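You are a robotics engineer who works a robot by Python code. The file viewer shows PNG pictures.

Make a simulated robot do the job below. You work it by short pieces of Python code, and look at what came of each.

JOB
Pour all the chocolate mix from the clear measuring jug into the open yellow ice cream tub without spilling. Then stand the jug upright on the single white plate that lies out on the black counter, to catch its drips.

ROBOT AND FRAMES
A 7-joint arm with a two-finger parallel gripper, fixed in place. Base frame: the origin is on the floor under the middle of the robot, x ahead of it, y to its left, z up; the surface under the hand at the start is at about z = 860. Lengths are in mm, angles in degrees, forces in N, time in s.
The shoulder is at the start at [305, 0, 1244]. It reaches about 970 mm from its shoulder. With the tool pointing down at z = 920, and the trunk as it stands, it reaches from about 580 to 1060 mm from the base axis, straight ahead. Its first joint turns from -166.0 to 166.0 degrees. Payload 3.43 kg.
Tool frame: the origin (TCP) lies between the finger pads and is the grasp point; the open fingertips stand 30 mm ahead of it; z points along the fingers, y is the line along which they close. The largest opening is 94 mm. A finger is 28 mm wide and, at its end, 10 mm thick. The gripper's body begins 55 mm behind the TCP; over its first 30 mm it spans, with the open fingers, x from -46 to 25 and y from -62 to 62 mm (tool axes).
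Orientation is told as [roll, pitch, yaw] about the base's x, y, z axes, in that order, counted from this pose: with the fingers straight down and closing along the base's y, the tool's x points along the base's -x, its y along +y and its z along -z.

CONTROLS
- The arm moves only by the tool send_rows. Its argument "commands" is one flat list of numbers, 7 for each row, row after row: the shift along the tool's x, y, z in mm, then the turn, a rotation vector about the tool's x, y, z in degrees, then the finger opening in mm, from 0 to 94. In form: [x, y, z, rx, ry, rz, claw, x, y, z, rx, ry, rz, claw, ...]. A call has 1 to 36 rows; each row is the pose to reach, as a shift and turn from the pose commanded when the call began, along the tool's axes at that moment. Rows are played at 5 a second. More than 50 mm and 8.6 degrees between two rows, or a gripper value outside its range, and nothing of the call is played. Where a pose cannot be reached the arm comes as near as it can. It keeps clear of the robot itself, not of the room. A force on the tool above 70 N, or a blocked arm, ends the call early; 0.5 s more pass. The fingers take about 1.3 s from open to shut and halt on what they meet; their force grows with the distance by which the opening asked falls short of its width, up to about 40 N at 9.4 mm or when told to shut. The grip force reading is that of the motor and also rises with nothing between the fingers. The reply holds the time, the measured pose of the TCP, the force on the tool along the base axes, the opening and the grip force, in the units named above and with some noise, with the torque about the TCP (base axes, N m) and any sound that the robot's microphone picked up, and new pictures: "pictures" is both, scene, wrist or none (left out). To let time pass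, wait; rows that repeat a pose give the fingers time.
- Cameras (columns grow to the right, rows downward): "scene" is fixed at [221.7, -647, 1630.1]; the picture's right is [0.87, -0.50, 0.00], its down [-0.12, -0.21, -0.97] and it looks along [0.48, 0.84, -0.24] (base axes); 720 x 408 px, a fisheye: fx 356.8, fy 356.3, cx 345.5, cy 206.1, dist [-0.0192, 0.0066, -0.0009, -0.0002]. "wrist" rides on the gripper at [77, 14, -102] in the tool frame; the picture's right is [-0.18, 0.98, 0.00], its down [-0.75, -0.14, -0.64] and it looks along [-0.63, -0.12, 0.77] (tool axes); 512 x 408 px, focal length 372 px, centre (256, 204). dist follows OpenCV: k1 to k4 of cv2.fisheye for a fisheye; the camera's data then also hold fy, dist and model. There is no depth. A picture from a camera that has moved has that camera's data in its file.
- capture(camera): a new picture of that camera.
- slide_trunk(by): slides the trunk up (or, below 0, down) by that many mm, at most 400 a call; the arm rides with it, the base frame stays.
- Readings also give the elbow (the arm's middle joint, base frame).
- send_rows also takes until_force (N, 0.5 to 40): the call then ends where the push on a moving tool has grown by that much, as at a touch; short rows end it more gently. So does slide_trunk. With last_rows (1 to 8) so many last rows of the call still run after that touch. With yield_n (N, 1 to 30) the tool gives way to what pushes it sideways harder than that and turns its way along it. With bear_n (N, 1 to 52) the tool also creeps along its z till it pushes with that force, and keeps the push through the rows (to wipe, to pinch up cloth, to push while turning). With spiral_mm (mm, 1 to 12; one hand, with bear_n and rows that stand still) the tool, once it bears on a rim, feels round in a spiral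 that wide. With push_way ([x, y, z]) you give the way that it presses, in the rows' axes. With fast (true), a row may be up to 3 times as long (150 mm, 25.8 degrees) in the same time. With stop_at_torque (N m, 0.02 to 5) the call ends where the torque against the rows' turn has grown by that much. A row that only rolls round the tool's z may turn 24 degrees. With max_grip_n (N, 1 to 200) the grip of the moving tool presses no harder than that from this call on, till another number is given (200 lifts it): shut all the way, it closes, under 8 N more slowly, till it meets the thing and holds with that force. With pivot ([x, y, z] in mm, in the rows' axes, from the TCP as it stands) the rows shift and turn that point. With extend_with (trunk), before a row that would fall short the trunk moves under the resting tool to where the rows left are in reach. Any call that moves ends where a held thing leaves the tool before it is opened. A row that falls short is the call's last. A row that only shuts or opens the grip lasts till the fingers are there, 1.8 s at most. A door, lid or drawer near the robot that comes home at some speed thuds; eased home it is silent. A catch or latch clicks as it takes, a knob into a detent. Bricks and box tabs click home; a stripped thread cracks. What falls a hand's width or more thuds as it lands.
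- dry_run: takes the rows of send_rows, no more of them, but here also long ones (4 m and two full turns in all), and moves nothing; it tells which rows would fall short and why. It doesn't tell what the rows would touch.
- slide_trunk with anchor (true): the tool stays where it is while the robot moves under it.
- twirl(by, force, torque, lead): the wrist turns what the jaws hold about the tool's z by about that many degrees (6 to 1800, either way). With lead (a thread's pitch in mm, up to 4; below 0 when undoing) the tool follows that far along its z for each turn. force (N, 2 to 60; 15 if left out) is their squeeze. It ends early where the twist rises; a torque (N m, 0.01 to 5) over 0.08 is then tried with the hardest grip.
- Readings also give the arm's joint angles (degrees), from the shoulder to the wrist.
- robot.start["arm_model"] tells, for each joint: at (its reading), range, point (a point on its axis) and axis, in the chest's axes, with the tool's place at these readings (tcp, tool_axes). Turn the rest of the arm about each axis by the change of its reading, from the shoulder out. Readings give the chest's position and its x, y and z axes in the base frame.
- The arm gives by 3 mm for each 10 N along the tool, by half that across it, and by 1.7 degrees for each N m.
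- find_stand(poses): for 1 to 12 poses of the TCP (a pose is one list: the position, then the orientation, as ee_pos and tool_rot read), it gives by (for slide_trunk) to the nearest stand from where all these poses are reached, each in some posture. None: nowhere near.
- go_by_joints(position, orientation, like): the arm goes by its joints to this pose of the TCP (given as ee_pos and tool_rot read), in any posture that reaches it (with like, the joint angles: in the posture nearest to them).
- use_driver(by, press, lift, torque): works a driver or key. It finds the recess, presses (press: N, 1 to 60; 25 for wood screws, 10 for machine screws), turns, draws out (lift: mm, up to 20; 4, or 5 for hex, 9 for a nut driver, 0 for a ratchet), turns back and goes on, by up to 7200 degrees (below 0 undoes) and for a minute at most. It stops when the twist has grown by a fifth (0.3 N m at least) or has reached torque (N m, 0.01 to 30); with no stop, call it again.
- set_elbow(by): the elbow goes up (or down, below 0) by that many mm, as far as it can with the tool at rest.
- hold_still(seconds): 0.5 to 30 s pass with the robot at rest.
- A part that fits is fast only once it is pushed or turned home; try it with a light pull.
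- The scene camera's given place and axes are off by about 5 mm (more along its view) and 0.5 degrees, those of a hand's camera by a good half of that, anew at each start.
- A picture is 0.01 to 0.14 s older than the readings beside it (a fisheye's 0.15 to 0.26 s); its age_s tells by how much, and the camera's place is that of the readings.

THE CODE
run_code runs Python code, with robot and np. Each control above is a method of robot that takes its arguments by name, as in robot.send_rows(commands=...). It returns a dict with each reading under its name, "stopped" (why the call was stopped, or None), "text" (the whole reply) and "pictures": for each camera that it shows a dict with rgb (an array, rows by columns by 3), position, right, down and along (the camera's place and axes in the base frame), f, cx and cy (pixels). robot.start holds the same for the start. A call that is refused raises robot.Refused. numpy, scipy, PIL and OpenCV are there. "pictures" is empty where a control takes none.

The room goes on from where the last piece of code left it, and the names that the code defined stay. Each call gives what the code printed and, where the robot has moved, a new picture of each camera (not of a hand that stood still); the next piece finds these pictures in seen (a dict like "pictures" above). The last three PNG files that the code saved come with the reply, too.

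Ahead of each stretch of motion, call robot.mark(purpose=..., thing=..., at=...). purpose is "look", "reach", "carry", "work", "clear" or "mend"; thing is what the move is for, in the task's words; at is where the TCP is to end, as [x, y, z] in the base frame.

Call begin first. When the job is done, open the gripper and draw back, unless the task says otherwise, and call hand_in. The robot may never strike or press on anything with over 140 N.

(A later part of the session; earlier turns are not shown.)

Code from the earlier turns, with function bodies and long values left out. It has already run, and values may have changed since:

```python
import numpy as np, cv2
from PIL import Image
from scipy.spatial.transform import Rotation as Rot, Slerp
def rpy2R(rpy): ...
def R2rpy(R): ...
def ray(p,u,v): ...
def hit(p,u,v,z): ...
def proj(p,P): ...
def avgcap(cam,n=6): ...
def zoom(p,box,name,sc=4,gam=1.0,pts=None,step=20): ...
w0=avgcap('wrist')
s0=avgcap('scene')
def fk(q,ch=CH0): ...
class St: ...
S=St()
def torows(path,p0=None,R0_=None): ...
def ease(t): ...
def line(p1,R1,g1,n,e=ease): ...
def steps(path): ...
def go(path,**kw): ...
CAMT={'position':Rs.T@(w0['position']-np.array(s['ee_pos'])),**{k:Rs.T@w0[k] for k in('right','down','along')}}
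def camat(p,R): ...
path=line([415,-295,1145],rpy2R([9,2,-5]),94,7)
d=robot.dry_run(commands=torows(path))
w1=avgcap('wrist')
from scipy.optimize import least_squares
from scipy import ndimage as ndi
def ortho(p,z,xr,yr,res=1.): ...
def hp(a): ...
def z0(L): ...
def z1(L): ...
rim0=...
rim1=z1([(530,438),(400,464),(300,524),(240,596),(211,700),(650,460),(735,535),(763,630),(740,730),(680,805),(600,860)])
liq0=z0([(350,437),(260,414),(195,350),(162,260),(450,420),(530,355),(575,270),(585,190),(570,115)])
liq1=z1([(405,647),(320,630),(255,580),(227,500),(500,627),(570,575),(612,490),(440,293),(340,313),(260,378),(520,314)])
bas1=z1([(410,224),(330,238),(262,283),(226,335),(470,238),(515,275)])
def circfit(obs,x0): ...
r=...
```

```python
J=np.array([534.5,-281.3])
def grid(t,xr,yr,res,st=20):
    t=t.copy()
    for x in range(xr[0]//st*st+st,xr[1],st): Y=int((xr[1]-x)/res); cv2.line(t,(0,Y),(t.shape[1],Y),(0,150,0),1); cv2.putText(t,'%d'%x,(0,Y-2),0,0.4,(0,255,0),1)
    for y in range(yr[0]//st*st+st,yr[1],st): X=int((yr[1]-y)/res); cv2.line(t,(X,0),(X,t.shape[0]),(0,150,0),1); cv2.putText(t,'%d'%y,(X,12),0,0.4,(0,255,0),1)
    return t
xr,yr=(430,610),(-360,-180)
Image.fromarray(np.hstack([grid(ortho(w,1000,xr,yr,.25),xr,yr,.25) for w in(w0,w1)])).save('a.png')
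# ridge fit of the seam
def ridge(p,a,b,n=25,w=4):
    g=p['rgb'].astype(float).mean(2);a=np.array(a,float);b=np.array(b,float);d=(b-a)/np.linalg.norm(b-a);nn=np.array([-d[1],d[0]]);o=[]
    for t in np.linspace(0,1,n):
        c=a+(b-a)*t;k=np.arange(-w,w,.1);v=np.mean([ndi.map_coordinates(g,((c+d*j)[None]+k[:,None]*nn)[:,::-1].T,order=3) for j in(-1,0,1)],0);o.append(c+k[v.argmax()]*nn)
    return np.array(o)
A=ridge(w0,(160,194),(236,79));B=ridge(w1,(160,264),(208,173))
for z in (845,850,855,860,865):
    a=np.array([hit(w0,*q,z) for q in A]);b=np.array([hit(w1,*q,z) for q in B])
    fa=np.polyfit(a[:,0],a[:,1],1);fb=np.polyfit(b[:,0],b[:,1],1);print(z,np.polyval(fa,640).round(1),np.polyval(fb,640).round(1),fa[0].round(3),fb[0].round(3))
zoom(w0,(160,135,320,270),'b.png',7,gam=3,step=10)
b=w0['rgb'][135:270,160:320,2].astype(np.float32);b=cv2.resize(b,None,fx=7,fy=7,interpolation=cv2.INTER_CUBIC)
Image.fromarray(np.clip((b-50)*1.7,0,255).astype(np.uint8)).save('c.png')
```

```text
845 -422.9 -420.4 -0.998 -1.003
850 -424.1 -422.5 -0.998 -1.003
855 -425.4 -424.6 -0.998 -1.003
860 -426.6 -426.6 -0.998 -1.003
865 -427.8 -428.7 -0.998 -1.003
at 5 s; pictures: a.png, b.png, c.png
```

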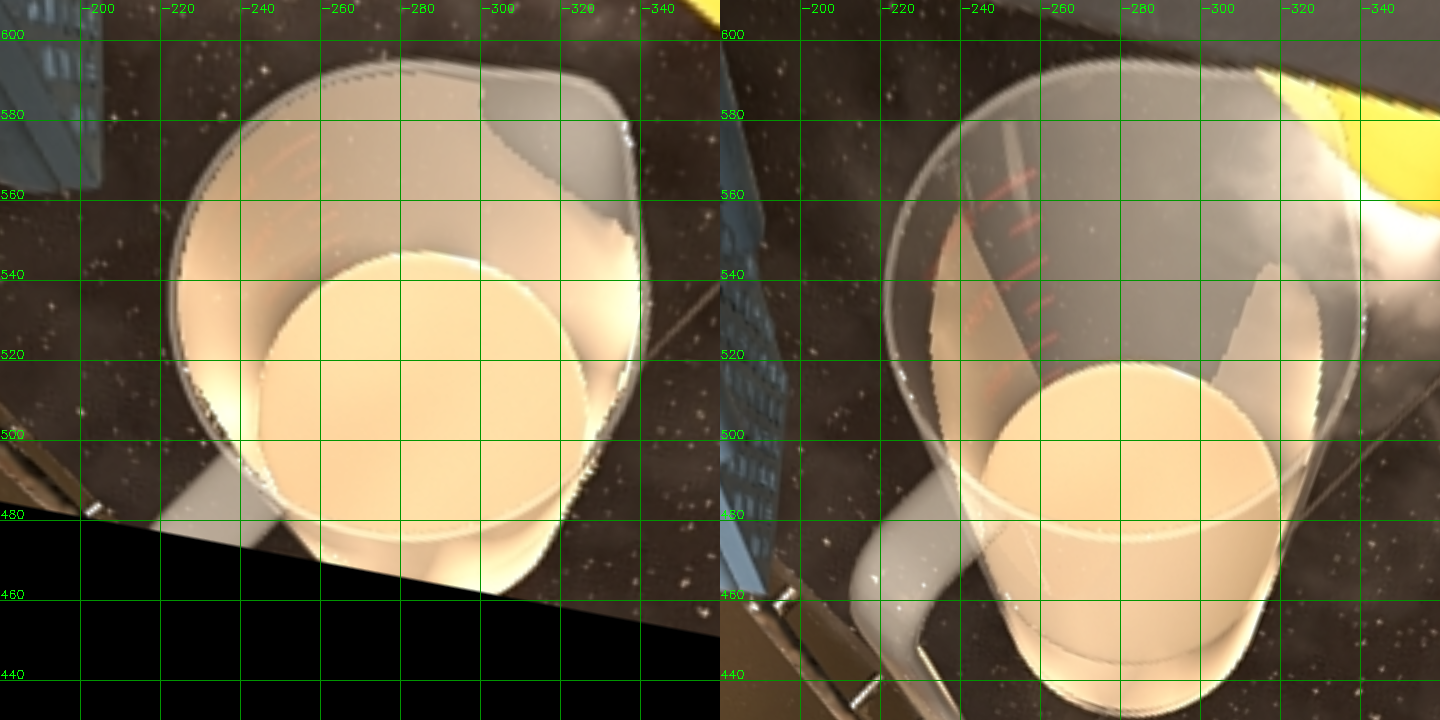

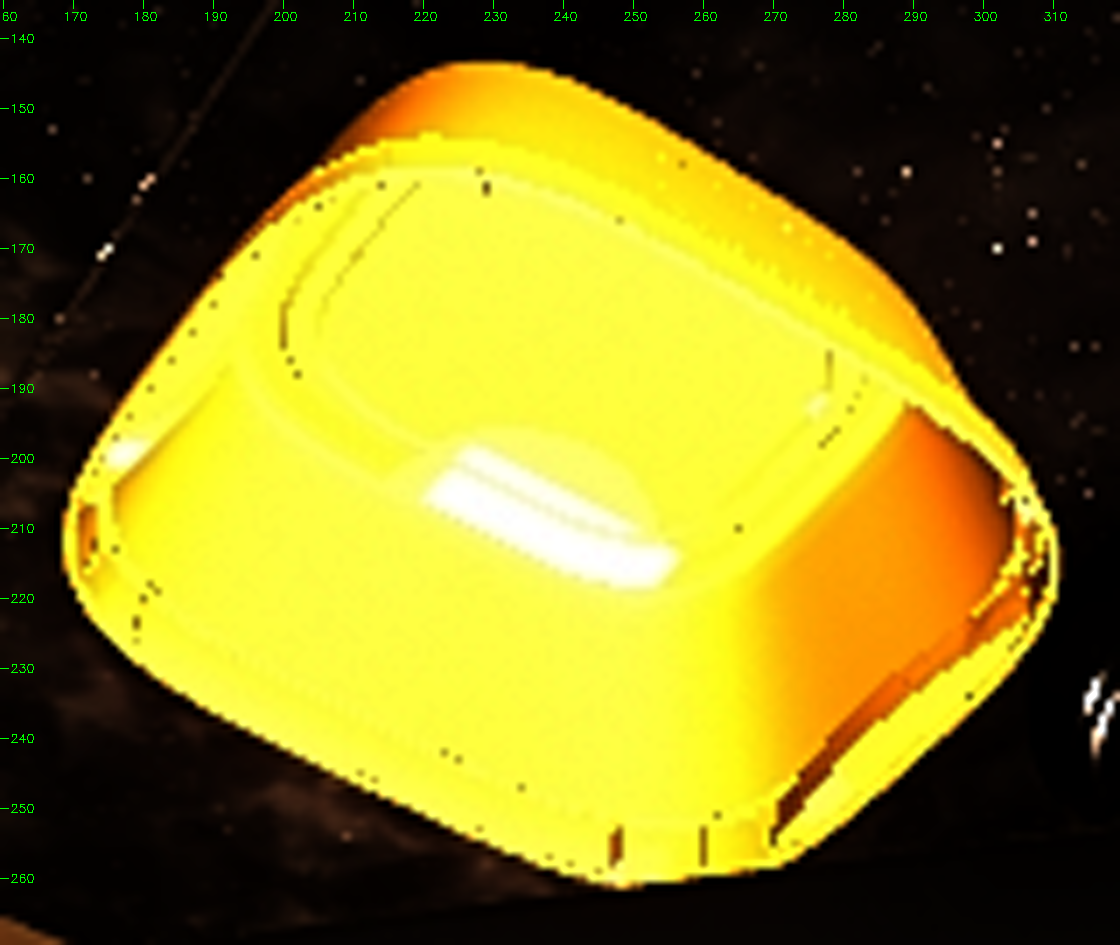

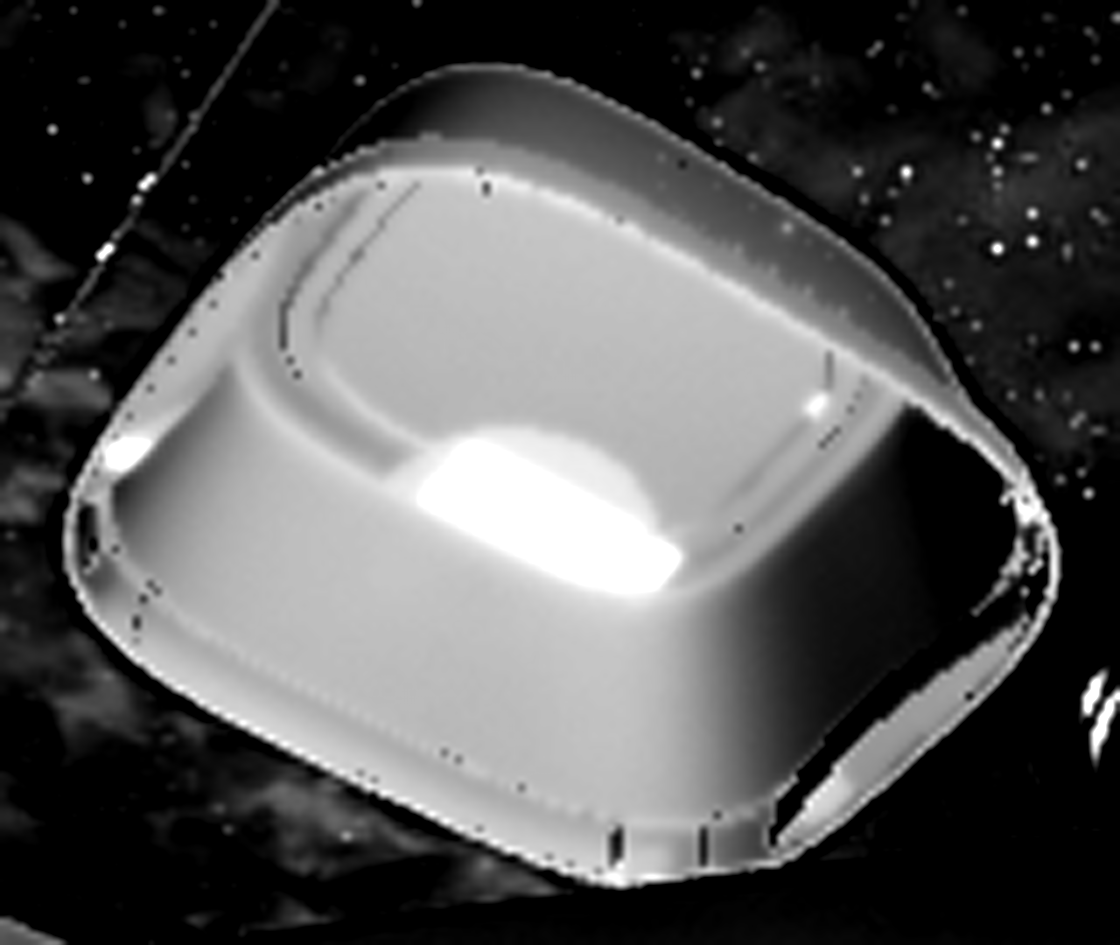

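```python
PSI=-44.5
U=np.array([np.cos(np.radians(PSI)),np.sin(np.radians(PSI)),0]);N=np.array([-U[1],U[0],0]);J3=np.array([*J,0])
def side(p,off,res=.25):
    a=np.arange(-130,-30,res);z=np.arange(1020,850,-res);Z,A=np.meshgrid(z,a,indexing='ij')
    P=J3+A.ravel()[:,None]*U+off*N+Z.ravel()[:,None]*np.array([0,0,1])
    uv=proj(p,P).reshape(*Z.shape,2).astype(np.float32);t=cv2.remap(p['rgb'],uv[...,0],uv[...,1],cv2.INTER_CUBIC)
    for x in range(-120,-30,10): X=int((x+130)/res);cv2.line(t,(X,0),(X,t.shape[0]),(0,150,0),1);cv2.putText(t,str(-x),(X,12),0,.4,(0,255,0),1)
    for x in range(860,1020,10): Y=int((1020-x)/res);cv2.line(t,(0,Y),(t.shape[1],Y),(0,150,0),1);cv2.putText(t,str(x),(0,Y),0,.4,(0,255,0),1)
    return t
Image.fromarray(np.hstack([side(w1,o) for o in(-8,0,8)])).save('a.png')
def zc(L): return [(160+x/7-.5,135+y/7-.5) for x,y in L]
trim=zc([(440,172),(540,190),(660,245),(800,328),(930,402),(1020,485),(1055,560),(1030,630),(950,720),(860,800),(780,860),(700,876),(620,883),(540,860),(400,795),(250,722),(140,660),(80,595),(68,530),(110,430),(170,345),(230,270),(320,195)])
tbot=zc([(238,365),(270,412),(330,455),(400,490),(560,575),(650,594),(720,572),(790,515),(860,450),(895,410),(245,300)])
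tout=zc([(380,105),(430,72),(480,64),(550,76),(650,125),(750,186),(850,248)])
def sdrr(P,c,a,b,r,th):
    d=(P[:,:2]-c);q=np.abs(np.stack([d@[np.cos(th),np.sin(th)],d@[-np.sin(th),np.cos(th)]],1))-[a-r,b-r]
    return np.linalg.norm(np.maximum(q,0),axis=1)+np.minimum(q.max(1),0)-r
for zb in(859,863):
    def f(x):
        return np.concatenate([sdrr(np.array([hit(w0,*q,x[2]) for q in trim]),x[:2],x[3],x[4],x[5],x[6]),sdrr(np.array([hit(w0,*q,zb) for q in tbot]),x[:2],x[7],x[8],x[9],x[6]),sdrr(np.array([hit(w0,*q,zb) for q in tout]),x[:2],x[7]+2,x[8]+2,x[9]+2,x[6])])
    r=least_squares(f,[765,-398,940,100,80,30,.8,80,60,25]);print(r.x.round(2),np.abs(r.fun).max())
# plate
g=w0['rgb'].min(2)>200;lab,n=ndi.label(g);m=lab==lab[150,60];c=max(cv2.findContours(m.astype(np.uint8),0,1)[0],key=len)[:,0]
c=[q for q in c if (q[0]<55 or q[1]<128)]+[(150,160),(153,175)]
for z in(870,880):
    r=least_squares(lambda x:[np.linalg.norm(hit(w0,u,v,z)[:2]-x[:2])-x[2] for u,v in c],[675,-630,100]);print('plate',z,r.x.round(1))
```

```text
[ 7.6328e+02 -3.9658e+02  9.3837e+02  1.0071e+02  8.3480e+01  5.4550e+01
  7.6000e-01  7.5480e+01  6.2610e+01  3.7990e+01] 1.4264465054366724
[ 7.6037e+02 -3.9583e+02  9.4174e+02  9.9930e+01  8.2830e+01  5.4120e+01
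  7.6000e-01  7.4890e+01  6.2110e+01  3.7690e+01] 1.4152784992403795
plate 870 [ 670.8 -626.8   99.9]
plate 880 [ 665.2 -620.3   97.9]
at 5 s; pictures: a.png
```

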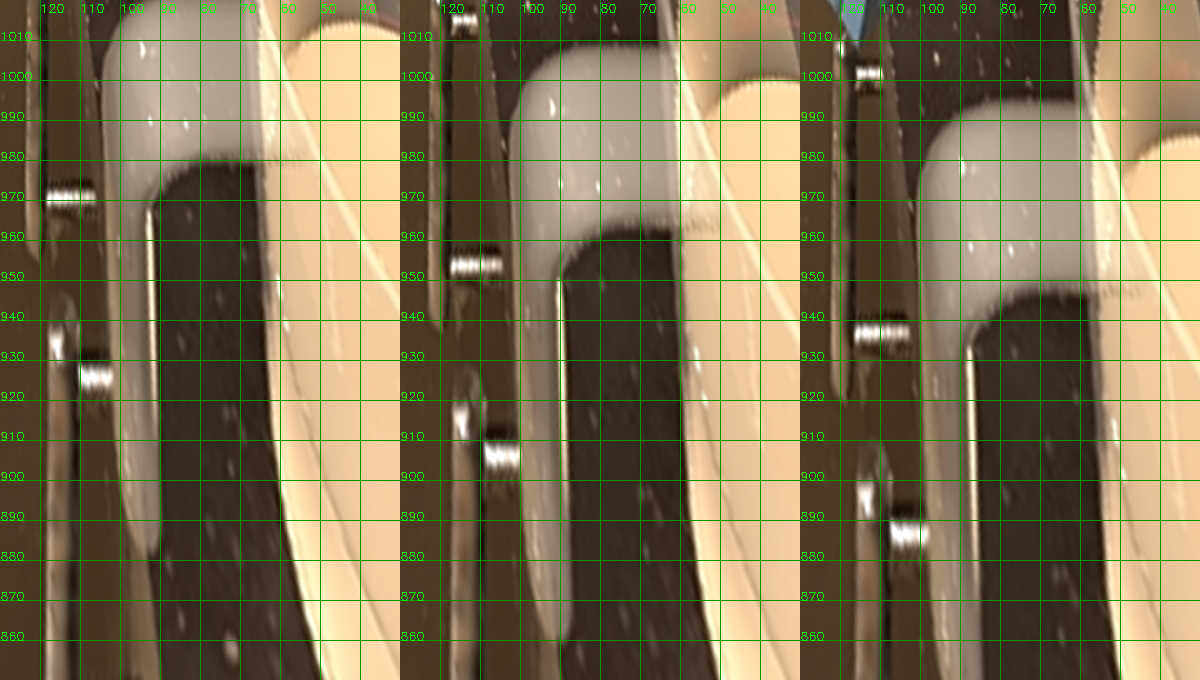

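```python
def zs(L): return [(340+x/4-.5,200+y/4-.5) for x,y in L]
brim=zs([(430,585),(445,550),(490,517),(690,540),(735,575),(750,615),(730,660),(680,692),(600,701),(520,686),(460,645)])
def zb_(L): return [(150+x/4-.5,130+y/4-.5) for x,y in L]
mb=zb_([(630,420),(650,365),(700,312),(780,274),(860,263),(930,276),(640,470)])
for z in(865,880):
    r=least_squares(lambda x:[np.linalg.norm(hit(w0,u,v,z)[:2]-x[:2])-x[2] for u,v in mb],[915,-205,90]);print('mixer base',z,r.x.round(1))
for z in(1030,1050,1070):
    r=least_squares(lambda x:[np.linalg.norm(hit(s0,u,v,z)[:2]-x[:2])-x[2] for u,v in brim],[915,-205,90]);print('bowl',z,r.x.round(1))
def ikstep(q,p,R,ch):
    q=np.array(q,float)
    def err(q):
        a,B,_=fk(q,ch);return np.r_[p-a,200*Rot.from_matrix(R@B.T).as_rotvec()]
    for it in range(15):
        e=err(q)
        if np.linalg.norm(e)<.3:break
        Jm=np.stack([(e-err(q+np.eye(7)[i]*.01))/.01 for i in range(7)],1)
        q=q+Jm.T@np.linalg.solve(Jm@Jm.T+1e-3*np.eye(6),e)
    return q,np.linalg.norm(err(q))
ch=np.array([306.4,-.8,1365.3]);q=np.array([9.0,88.9,92.6,138.9,-95.4,-93.0,-143.0])
G=J3-90*U+[0,0,962];LIP=np.array([-161.6,0,-38.5])
way=[(G+[0,0,80],[0,4,-44.5]),(G,[0,0,-44.5]),(G+[30,-30,100],[0,0,-50]),([650,-380,1100],[0,0,-120]),([800,-440,1100],[0,10,-180])]
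for t in(30,50,70,90,105,120):
    R=rpy2R([0,t,-205]);way.append((np.array([775,-408,975+max(0,60-t)*2.5])-R@LIP,[0,t,-205]))
for t in(80,30):
    R=rpy2R([0,t,-205]);way.append((np.array([775,-408,975+max(0,60-t)*2.5])-R@LIP,[0,t,-205]))
way+=[([780,-520,1080],[0,0,-150]),([690,-537,968],[0,0,-103])]
pp,RR=S.p,S.R
for p,rp in way:
    R=rpy2R(rp);sl=Slerp([0,1],Rot.from_matrix([RR,R]))
    for t in np.linspace(0,1,8)[1:]: q,e=ikstep(q,pp+(np.array(p)-pp)*t,sl(t).as_matrix(),ch)
    pp,RR=np.array(p,float),R;P=fk(q,ch)[2];print(np.round(p),rp,q.round(),round(e,1),'elbow',P[3].round(),'wrist',P[5].round())
c=dict(CAMT,f=372.3,cx=256.,cy=204.)
fp=proj(c,np.array([[x,y,z] for x in(-14,14) for y in(-47,47) for z in(30,20,10,0,-10,-20,-30,-40)]))
zoom(w1,(0,60,512,320),'a.png',3,pts=fp)
```

```text
mixer base 865 [ 910.2 -207.    91.1]
mixer base 880 [ 894.8 -209.8   88.4]
bowl 1030 [ 945.2 -185.9  117.7]
bowl 1050 [ 921.1 -201.3  113.8]
bowl 1070 [ 897.  -216.6  109.9]
[ 470. -218. 1042.] [0, 4, -44.5] [-12.  83. 112. 144. -72. -83. -89.] 0.0 elbow [ 701.   50. 1304.] wrist [ 480. -228. 1247.]
[ 470. -218.  962.] [0, 0, -44.5] [-13.  77. 124. 140. -55. -80. -90.] 0.3 elbow [ 689.   54. 1252.] wrist [ 470. -218. 1167.]
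[ 500. -248. 1062.] [0, 0, -50] [-11.  87. 108. 141. -74. -82. -82.] 0.0 elbow [ 706.   40. 1330.] wrist [ 500. -248. 1267.]
[ 650 -380 1100] [0, 0, -120] [ -1.  93. 102. 107. -90. -77.  14.] 0.0 elbow [ 708.  -34. 1382.] wrist [ 650. -380. 1305.]
[ 800 -440 1100] [0, 10, -180] [  8.  93. 104.  78. -86. -76.  92.] 0.0 elbow [ 698.  -96. 1380.] wrist [ 764. -440. 1302.]
[ 919. -475. 1097.] [0, 30, -205] [ 10.  91. 108.  65. -72. -57. 120.] 0.0 elbow [ 694. -110. 1364.] wrist [ 826. -432. 1275.]
[ 896. -464. 1099.] [0, 50, -205] [  5.  92. 113.  85. -38. -55.  88.] 0.0 elbow [ 704.  -69. 1366.] wrist [ 754. -398. 1231.]
[ 858. -447. 1114.] [0, 70, -205] [  1.  89. 116.  98.  -7. -69.  70.] 0.0 elbow [ 706.  -42. 1339.] wrist [ 683. -365. 1184.]
[ 810. -424. 1137.] [0, 90, -205] [  0.  85. 121. 107.  16. -87.  62.] 0.0 elbow [ 704.  -36. 1315.] wrist [ 624. -338. 1137.]
[ 771. -406. 1141.] [0, 105, -205] [   2.   83.  127.  108.   32. -101.   59.] 0.2 elbow [ 700.  -46. 1291.] wrist [ 591. -322. 1088.]
[ 732. -388. 1134.] [0, 120, -205] [   6.   79.  134.  104.   47. -114.   59.] 0.2 elbow [ 691.  -66. 1264.] wrist [ 571. -313. 1032.]
[ 835. -436. 1127.] [0, 80, -205] [  0.  87. 118. 103.   5. -78.  65.] 0.0 elbow [ 706.  -36. 1329.] wrist [ 652. -350. 1163.]
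[ 919. -475. 1097.] [0, 30, -205] [ 11.  93. 111.  65. -75. -55. 119.] 0.1 elbow [ 693. -114. 1376.] wrist [ 826. -432. 1275.]
[ 780 -520 1080] [0, 0, -150] [ 22.  89. 103.  56. -97. -79.  73.] 0.0 elbow [ 664. -186. 1351.] wrist [ 780. -520. 1285.]
[ 690 -537  968] [0, 0, -103] [ 25.  82. 109.  63. -91. -69.  13.] 0.0 elbow [ 649. -202. 1298.] wrist [ 690. -537. 1173.]
at 5 s; pictures: a.png
```

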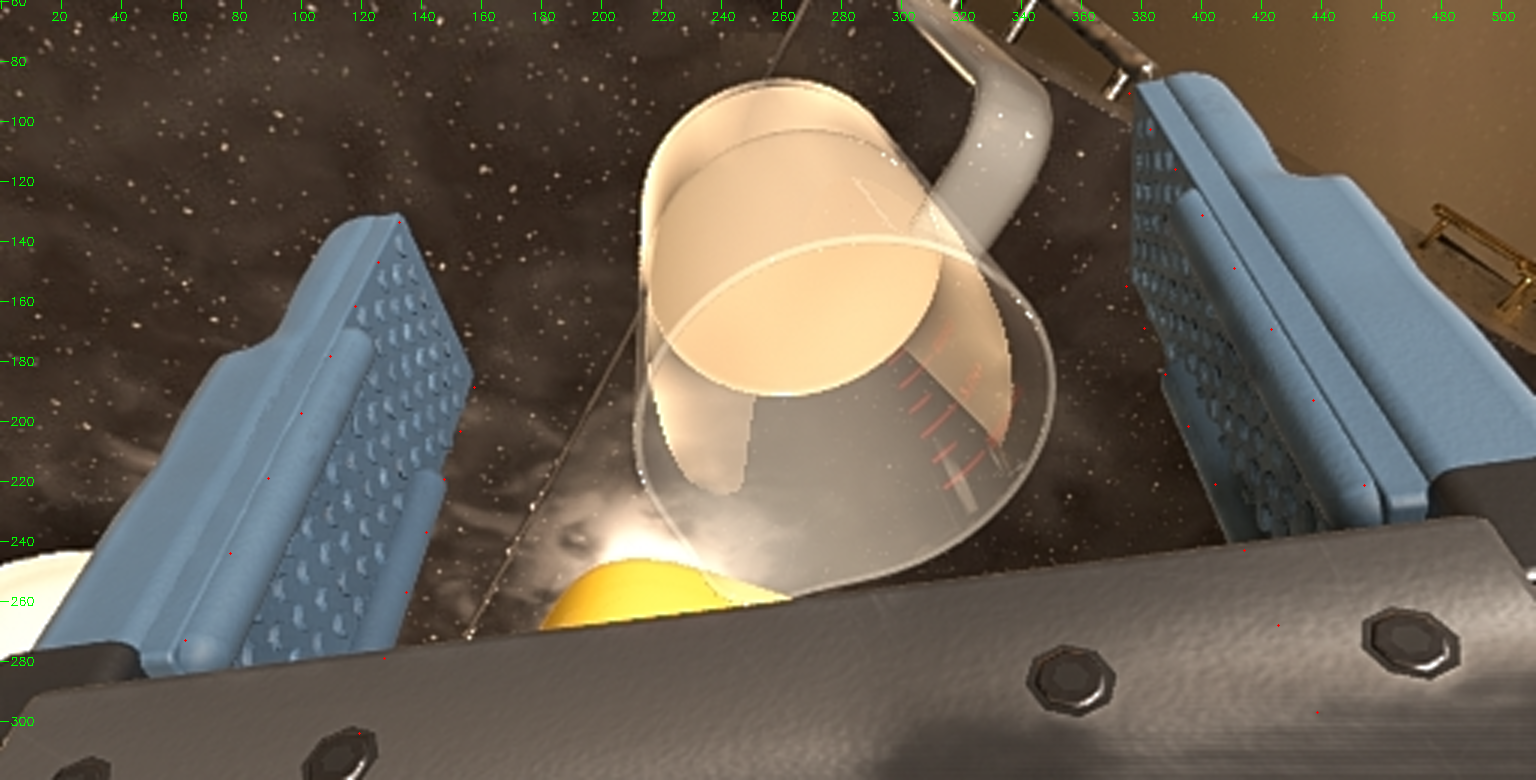

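```python
from math import comb
def bez(C,t):
    C=np.array(C,float);n=len(C)-1;return sum(comb(n,i)*t**i*(1-t)**(n-i)*C[i] for i in range(n+1))
G=J3-86.5*U
C=[[415,-295,1145,9,2,-5,94],[458,-250,1120,4,6,-32,70],[G[0],G[1],1095,0,8,PSI,56],[G[0],G[1],1005,0,0,PSI,56]]
path=[]
for t in np.arange(1,11)/10:
    v=bez(C,ease(t));R=rpy2R(v[3:6]);path.append((v[:3],R,v[6]));print(v.round(),np.linalg.norm(v[:3]-205*R[:,2]-[304.5,-.5,1366.6]).round())
print(steps(path));d=robot.dry_run(commands=torows(path));print(d['text'])
if 'every row is in reach' in d['text']:
    robot.mark(purpose="reach",thing="clear measuring jug",at=[G[0],G[1],958])
    r=go(path); w2=avgcap('wrist'); zoom(w2,(100,0,440,300),'a.png',3)
```

```text
[ 418. -292. 1143.    9.    2.   -7.   92.] 344.0
[ 427. -283. 1138.    8.    3.  -12.   87.] 337.0
[ 438. -269. 1129.    6.    4.  -20.   80.] 328.0
[ 450. -255. 1116.    4.    5.  -28.   73.] 320.0
[ 460. -241. 1099.    3.    5.  -35.   66.] 315.0
[ 4.670e+02 -2.310e+02  1.078e+03  1.000e+00  5.000e+00 -4.000e+01
  6.100e+01] 312.0
[ 471. -224. 1053.    0.    4.  -43.   58.] 312.0
[ 472. -221. 1029.    0.    2.  -44.   56.] 314.0
[ 4.730e+02 -2.210e+02  1.011e+03  0.000e+00  1.000e+00 -4.400e+01
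  5.600e+01] 317.0
[ 473. -221. 1005.    0.    0.  -44.   56.] 318.0
(np.float64(25.835528520094034), np.float64(8.117820861972652))
every row is in reach
clock: 7.1
ee_pos: [470.7, -220.0, 1007.3]
tool_rot: [0.0, 0.2, -44.5]
ft_force: [-0.7, -0.4, 1.1]
ft_torque: [0.01, -0.02, 0.0]
grip_width: 57.3
grip_force: 0.1
joint angles: [-13.4, 77.9, 116.5, 143.5, -61.7, -84.9, -89.8]
elbow: [692.8, 56.0, 1265.4]
joints allow a turn about the tool's z of: [290.0, -100.0]
trunk travel left (down, up): [-481.0, 9.0]
chest position: [306.5, -0.3, 1365.5]
chest axes: [[1.0, 0.0001, -0.0015], [-0.0001, 1.0, -0.0001], [0.0015, 0.0001, 1.0]]
at 7 s; pictures: scene, wrist, a.png
```

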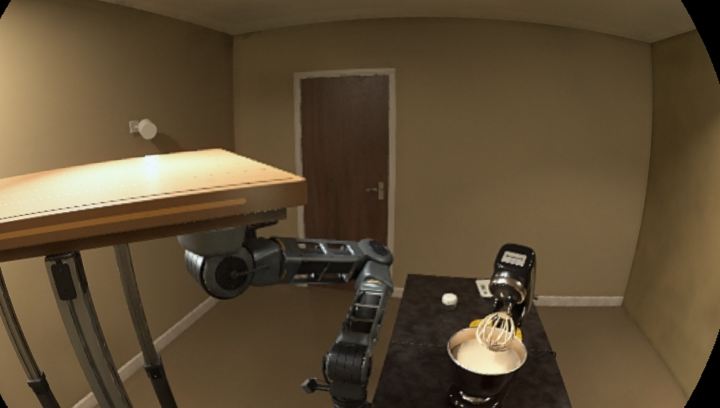

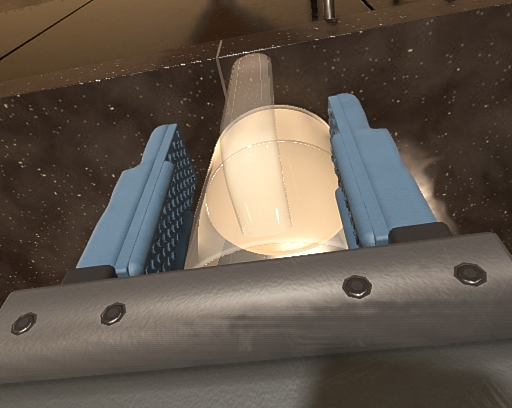

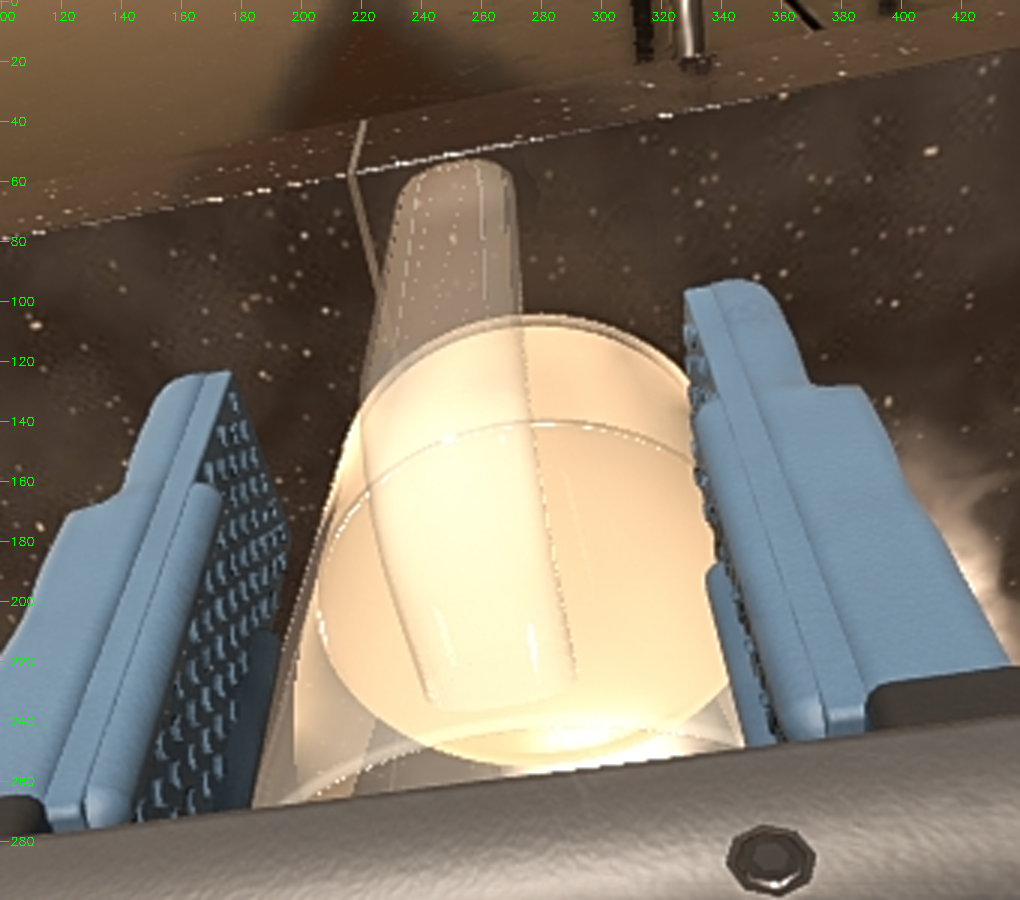

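```python
def z2(L): return [(100+x/3-.5,y/3-.5) for x,y in L]
rim2=z2([(290,799),(360,763),(440,737),(540,725),(640,729),(720,742)])
liq2=z2([(550,423),(460,437),(390,475),(335,545),(318,615),(345,685),(400,730),(640,434),(690,457),(700,712)])
bas2=z2([(540,314),(470,324),(400,366),(610,322),(670,353)])
print('rim',circfit([(w0,rim0),(w1,rim1),(w2,rim2)],[530,-283,1000,60]))
print('liq',circfit([(w0,liq0),(w1,liq1),(w2,liq2)],[530,-283,920,50]))
print('base',circfit([(w1,bas1),(w2,bas2)],[530,-283,860,50]))
def handle_pts(rv=95.5,zt=986,w=11,rc=16,zb=888,psi=PSI,J3=J3,off=0):
    U=np.array([np.cos(np.radians(psi)),np.sin(np.radians(psi)),0]);N=np.array([-U[1],U[0],0])
    L=[(a,zt) for a in np.linspace(58,rv-rc,6)]+[(rv-rc+rc*np.sin(a),zt-rc+rc*np.cos(a)) for a in np.linspace(0,np.pi/2,8)]+[(rv,z) for z in np.linspace(zt-rc,zb,12)]
    return np.array([J3-a*U+(sg*w+off)*N+[0,0,z] for a,z in L for sg in(-1,1)])
def ring(c,r,z,n=60): a=np.linspace(0,2*np.pi,n,endpoint=False);return np.stack([c[0]+r*np.cos(a),c[1]+r*np.sin(a),np.full(n,float(z))],1)
H=np.vstack([handle_pts(),ring(J,59,1000.6),ring(J,51.5,907),ring(J,50,856)])
c2=camat([470.7,-220,1007.3],rpy2R([0,.2,-44.5]));print(c2['position'],w2['position'])
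zoom(w2,(160,30,380,280),'a.png',4,gam=1.8,pts=np.vstack([proj(w2,H),proj(c,np.array([[x,y,z] for x in(-14,14) for y in(-28.6,28.6) for z in(30,20,10,0,-10,-20,-30,-40)]))]))
zoom(w1,(200,30,380,270),'b.png',4,pts=proj(w1,H))
```

```text
rim (array([ 532.1, -281.8, 1005. ,   58.2]), np.float64(1.9))
liq (array([ 534.1, -281.3,  911.1,   50.6]), np.float64(2.7))
base (array([ 535.2, -282.9,  866. ,   54.1]), np.float64(2.9))
[ 426.39487559 -156.08480383 1107.83349517] [ 428.2 -155.8 1108.4]
at 7 s; pictures: a.png, b.png
```

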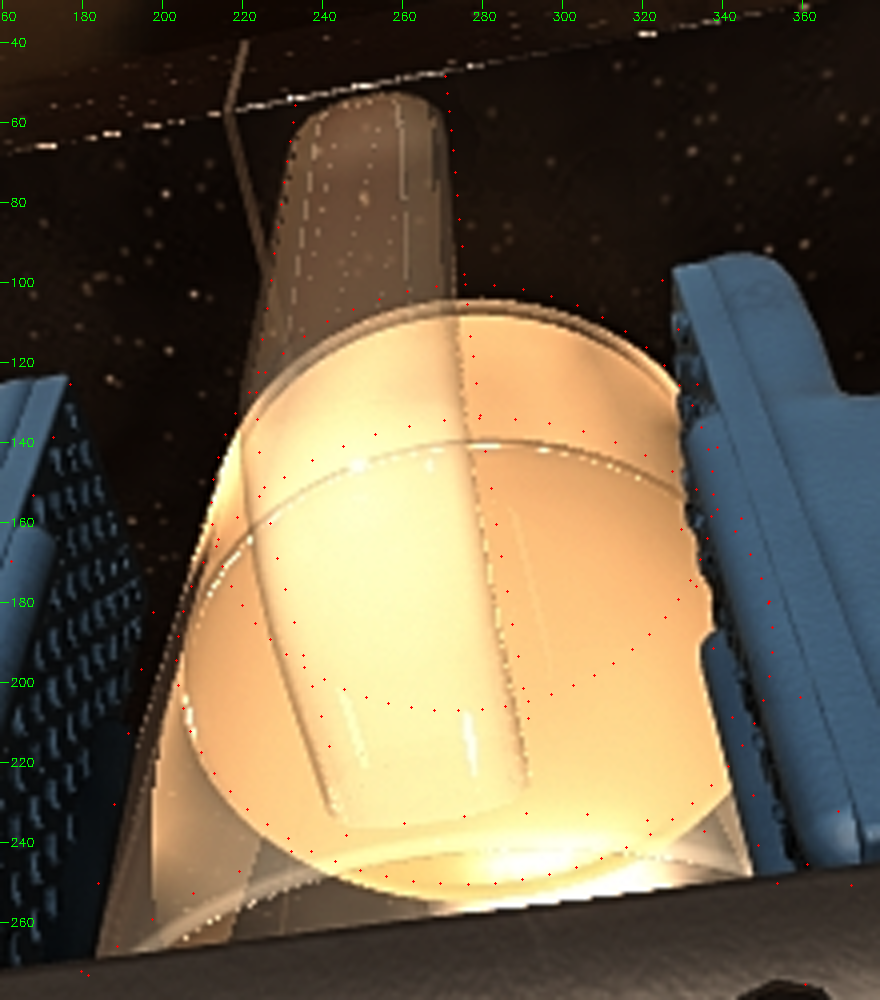

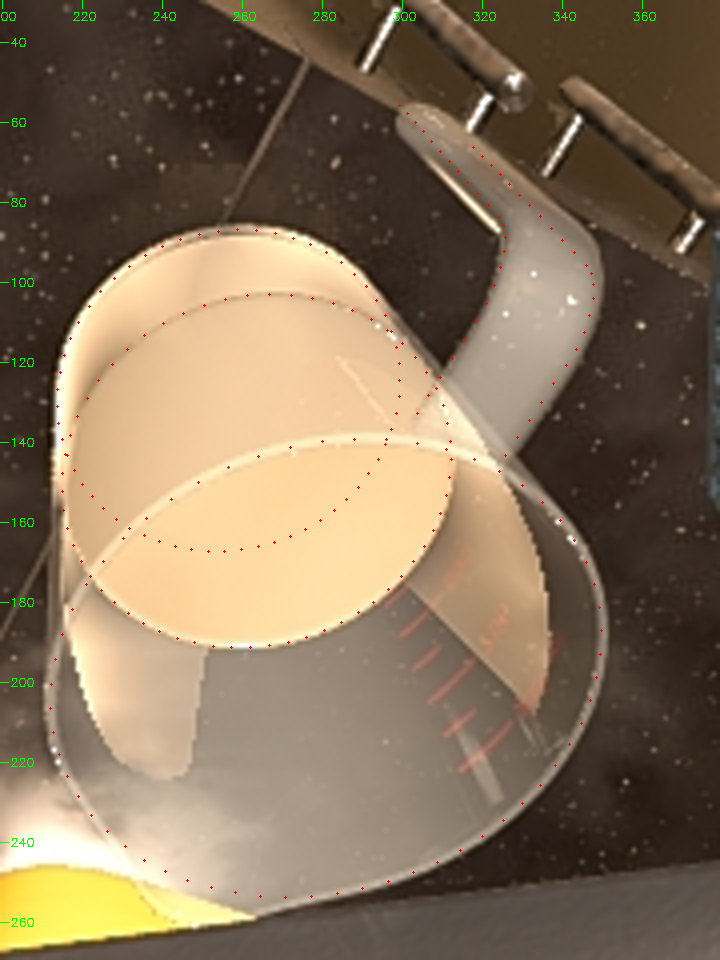

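```python
CP=np.array([77,14,-102.]);CR=np.stack([CAMT['right'],CAMT['down'],CAMT['along']],1);CR=Rot.from_matrix(CR).as_matrix()
def toolof(w):
    Rw=Rot.from_matrix(np.stack([w['right'],w['down'],w['along']],1)).as_matrix();R=Rw@CR.T;return w['position']-R@CP,R
def mk(p,R,e,w=None):
    Rc=R@CR@Rot.from_rotvec(e[3:6],degrees=True).as_matrix()
    return dict(position=p+R@(CP+e[:3]),right=Rc[:,0],down=Rc[:,1],along=Rc[:,2],f=372.3,cx=255.5,cy=203.5,rgb=None if w is None else w['rgb'])
W=[w0,w1,w2];TP=[toolof(w) for w in W];print([(p.round(1),R2rpy(R).round(2)) for p,R in TP])
fing=[((14,-47,30),(133.2,130.3)),((-14,-47,30),(157.2,185)),((14,47,30),(377.5,87.3)),((-14,47,30),(376.5,152.5)),((14,-28.3,30),(176,123.3)),((-14,-28.3,30),(195.5,178.5)),((14,28.3,30),(327.3,96))]
hl1=[(309.5,122),(315,115),(320.5,106),(323.5,97),(324.6,89),(315,79),(306,69)];hr1=[(328,143),(337,131),(345,118),(350,102),(348,89),(338,80),(325,69),(315,61)]
hl2=[(232,66),(229,82),(226,98),(222,117),(219.5,133),(220.5,150),(224,173),(233,203),(241,227)];hr2=[(271,65),(272.5,88),(273.5,110),(275,133),(279,160),(285,193),(290,217)]
def segd(P,C):
    a=C[:-1][None];d=(C[1:]-C[:-1])[None];P=np.array(P)[:,None];t=np.clip(((P-a)*d).sum(2)/((d*d).sum(2)+1e-9),0,1)
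    e=P-a-t[...,None]*d;n=np.linalg.norm(e,axis=2);i=n.argmin(1);k=np.arange(len(i));return n[k,i]*np.sign(d[0,i,0]*e[k,i,1]-d[0,i,1]*e[k,i,0]+1e-12)
def F(x):
    e=x[:6];cams=[mk(TP[i][0]+x[6+3*i:9+3*i],TP[i][1],e) for i in range(3)]
    jx,jy,zr,rr,zl,rl,zb,rb,rv,zt,hw,rc,psi=x[15:]
    o=[e[:3]/3,e[3:]/.3,x[6:15]/.7,[(zb-861)/3]]
    for cm,L in zip(cams,(rim0,rim1,rim2)): o.append(segd(L,proj(cm,np.vstack([ring((jx,jy),rr,zr,90)]*2)[:91]))/.7)
    for cm,L in zip(cams,(liq0,liq1,liq2)): o.append(segd(L,proj(cm,np.vstack([ring((jx,jy),rl,zl,90)]*2)[:91]))/1.)
    for cm,L in zip(cams[1:],(bas1,bas2)): o.append(segd(L,proj(cm,np.vstack([ring((jx,jy),rb,zb,90)]*2)[:91]))/1.)
    H=handle_pts(rv,zt,hw,rc,880,psi,np.array([jx,jy,0]))
    for cm,a,b,k in((cams[1],hl1,hr1,.8),(cams[2],hl2,hr2,0)): o+= [(segd(a,proj(cm,H[0::2])))/1.2,segd(b,proj(cm,H[1::2]))/1.2]
    ct=mk(np.zeros(3),np.eye(3),e);o.append((proj(ct,[f[0] for f in fing])-[f[1] for f in fing]).ravel()/2)
    return np.concatenate(o)
x0=np.r_[np.zeros(15),534.5,-281.3,1000,59,907,51.5,858,50,95.5,986,11,16,-44.5]
r=least_squares(F,x0,diff_step=None,x_scale=1.);X=r.x;print(X[:6].round(2),X[6:15].round(1),X[15:].round(1),np.sqrt((r.fun**2).mean()),np.abs(r.fun).max())
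print(np.sqrt(np.diag(np.linalg.inv(r.jac.T@r.jac))).round(1))
```

```text
[(array([ 464.2, -313.7, 1270.6]), array([-0. ,  0.1,  0.1])), (array([ 412.8, -290.9, 1144.1]), array([ 8.84,  2.1 , -4.72])), (array([ 473.3, -219.2, 1006. ]), array([  0.06,   0.26, -44.25]))]
[-1.09  1.14  2.26 -0.29 -0.38 -0.2 ] [-0.3  0.8  0.   1.1 -1.   0.2 -0.8  0.2 -0.1] [ 536.2 -283.1 1001.4   58.8  910.1   51.   859.4   50.7   95.7  989.6
   11.1   16.1  -43.4] 0.9759851754423114 3.937592489400744
[0.7 0.5 0.9 0.2 0.2 0.2 0.6 0.5 0.7 0.5 0.5 0.6 0.6 0.6 0.6 0.9 0.7 1.1
 0.3 1.4 0.3 2.3 0.9 0.6 1.4 0.2 2.6 0.3]
at 7 s; pictures: none, as the robot has not moved
```

```python
E=X[:6].copy();J=X[15:17].copy();J3=np.array([*J,0]);PSI=X[27]
robot.mark(purpose="reach",thing="clear measuring jug",at=[473.5,-225,959])
r=go(line([473.5,-225,959],rpy2R([0,-.2,-43.6]),36,5))
w3=avgcap('wrist');p3,R3=toolof(w3);print(p3.round(1),R2rpy(R3).round(2));c3=mk(p3,R3,E,w3)
H=np.vstack([handle_pts(95.7,989.6,11.1,16,890,PSI,J3),ring(J,58.8,1001.4),ring(J,51,910),ring(J,50.7,859.4)])
zoom(w3,(150,20,380,280),'a.png',4,gam=1.8,pts=proj(c3,H))
print('bar in tool',R3.T@(np.array([466.7,-217.3,960])-p3))
```

```text
clock: 8.4
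ee_pos: [473.4, -225.4, 960.8]
tool_rot: [0.1, 0.0, -44.1]
ft_force: [0.4, -0.2, 0.2]
ft_torque: [-0.01, -0.05, 0.0]
grip_width: 37.5
grip_force: 0.1
joint angles: [-13.1, 74.5, 122.2, 138.7, -55.2, -82.2, -88.7]
elbow: [688.0, 53.3, 1238.8]
joints allow a turn about the tool's z of: [290.0, -110.0]
trunk travel left (down, up): [-481.0, 9.0]
chest position: [306.5, -0.4, 1365.9]
chest axes: [[1.0, 0.0, -0.0015], [0.0, 1.0, 0.0], [0.0015, 0.0, 1.0]]
[ 474.9 -224.   959.9] [ 7.00e-02  4.00e-02 -4.37e+01]
bar in tool [10.55958062 -0.86075455 -0.06904961]
at 8 s; pictures: scene, wrist, a.png
```

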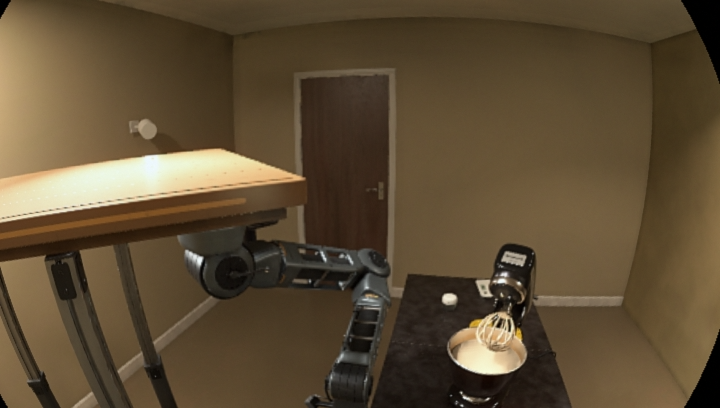

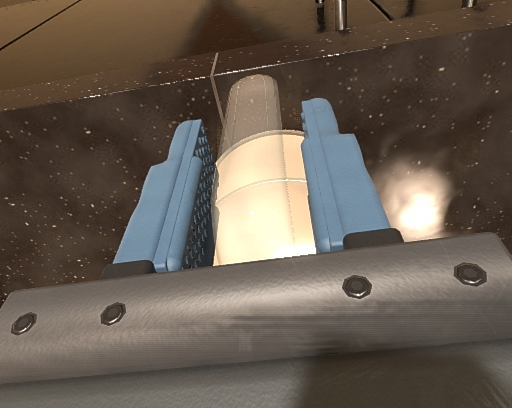

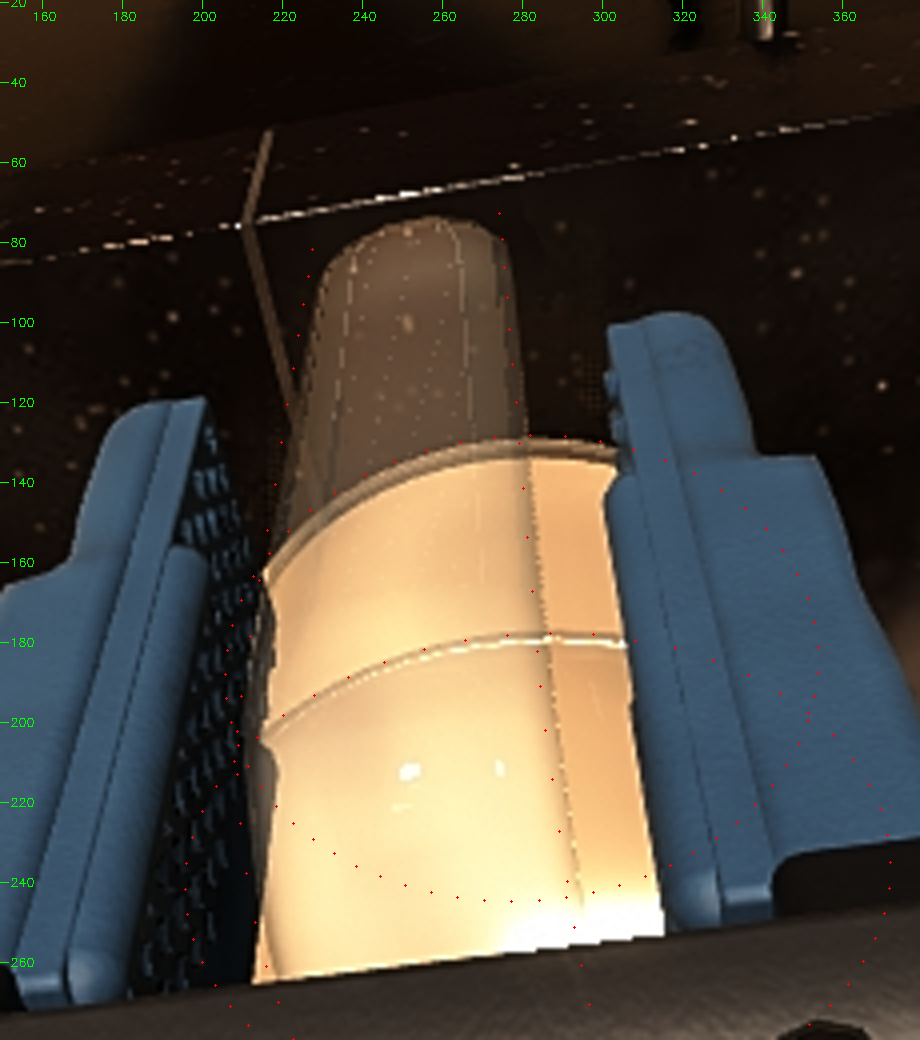

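```python
print(robot.capture(camera='wrist')['text'])
p=S.p+S.R[:,0]*1.5
r=go([(p,S.R,26),(p,S.R,12),(p,S.R,0)])
w4=avgcap('wrist');p4,R4=toolof(w4);print(p4.round(1),R2rpy(R4).round(2));c4=mk(p4,R4,E,w4)
zoom(w4,(150,20,380,280),'a.png',4,gam=1.8,pts=proj(c4,H))
```

```text
taken
clock: 9.8
ee_pos: [472.5, -225.6, 960.5]
tool_rot: [0.1, 0.1, -43.8]
ft_force: [0.5, -1.9, -0.6]
mean force: [0.02, 0.03, -0.23]
ft_torque: [-0.01, 0.03, -0.09]
grip_width: 26.7
grip_force: 40.0
joint angles: [-13.2, 74.4, 122.3, 138.9, -55.2, -82.3, -88.9]
elbow: [685.9, 52.1, 1235.8]
joints allow a turn about the tool's z of: [290.0, -110.0]
trunk travel left (down, up): [-481.0, 9.0]
chest position: [306.6, -0.5, 1365.9]
chest axes: [[1.0, 0.0, -0.0015], [0.0, 1.0, 0.0], [0.0015, 0.0, 1.0]]
[ 474.5 -222.   960. ] [  0.13   0.13 -43.58]
at 10 s; pictures: scene, wrist, a.png
```

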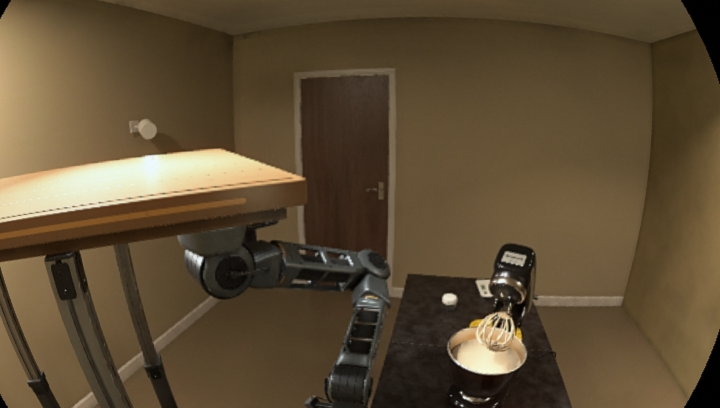

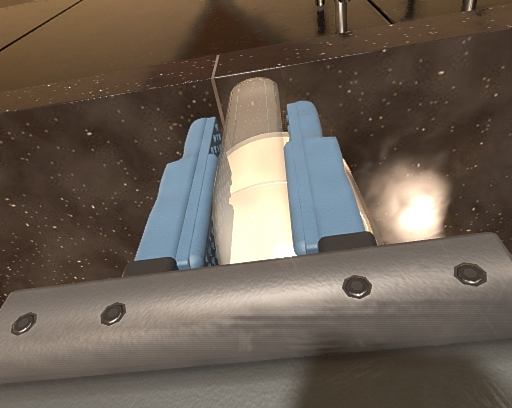

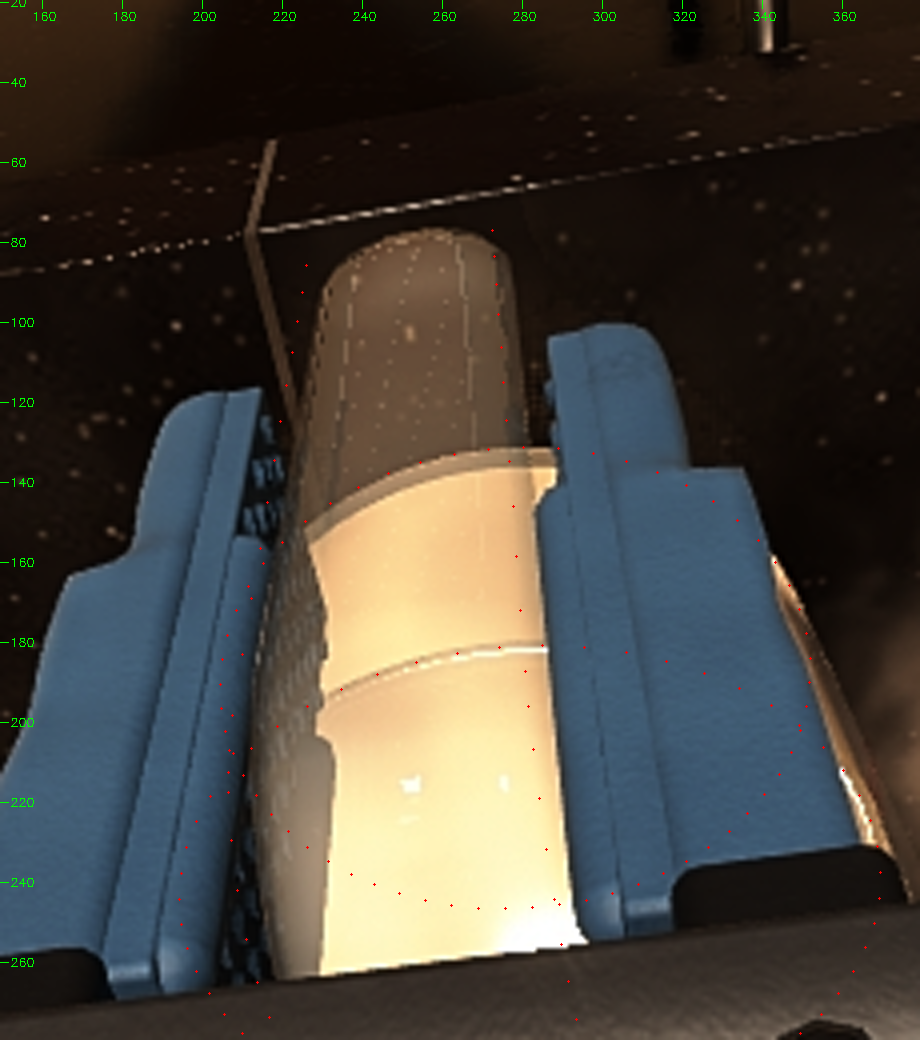

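```python
PG=S.p.copy();RGr=S.R.copy()
p=S.p+[4,-4,30]
robot.mark(purpose="carry",thing="clear measuring jug",at=[float(v) for v in p])
r=go(line(p,S.R,0,6))
w5=avgcap('wrist');p5,R5=toolof(w5);print(p5.round(1),R2rpy(R5).round(2))
zoom(w5,(150,20,380,280),'a.png',4,gam=1.8,pts=proj(c4,H))
```

```text
clock: 11.3
ee_pos: [475.7, -229.2, 991.7]
tool_rot: [0.1, 0.1, -43.7]
ft_force: [-0.1, 0.3, -4.6]
ft_torque: [0.28, 0.25, 0.04]
grip_width: 26.7
grip_force: 40.1
joint angles: [-12.5, 76.7, 118.0, 140.9, -59.8, -83.9, -89.8]
elbow: [690.4, 48.6, 1257.5]
joints allow a turn about the tool's z of: [290.0, -100.0]
trunk travel left (down, up): [-481.0, 9.0]
chest position: [306.8, 0.1, 1365.9]
chest axes: [[1.0, 0.0, -0.0015], [0.0, 1.0, 0.0001], [0.0015, -0.0001, 1.0]]
[ 477.3 -228.   991.4] [  0.29   0.1  -43.52]
at 11 s; pictures: scene, wrist, a.png
```

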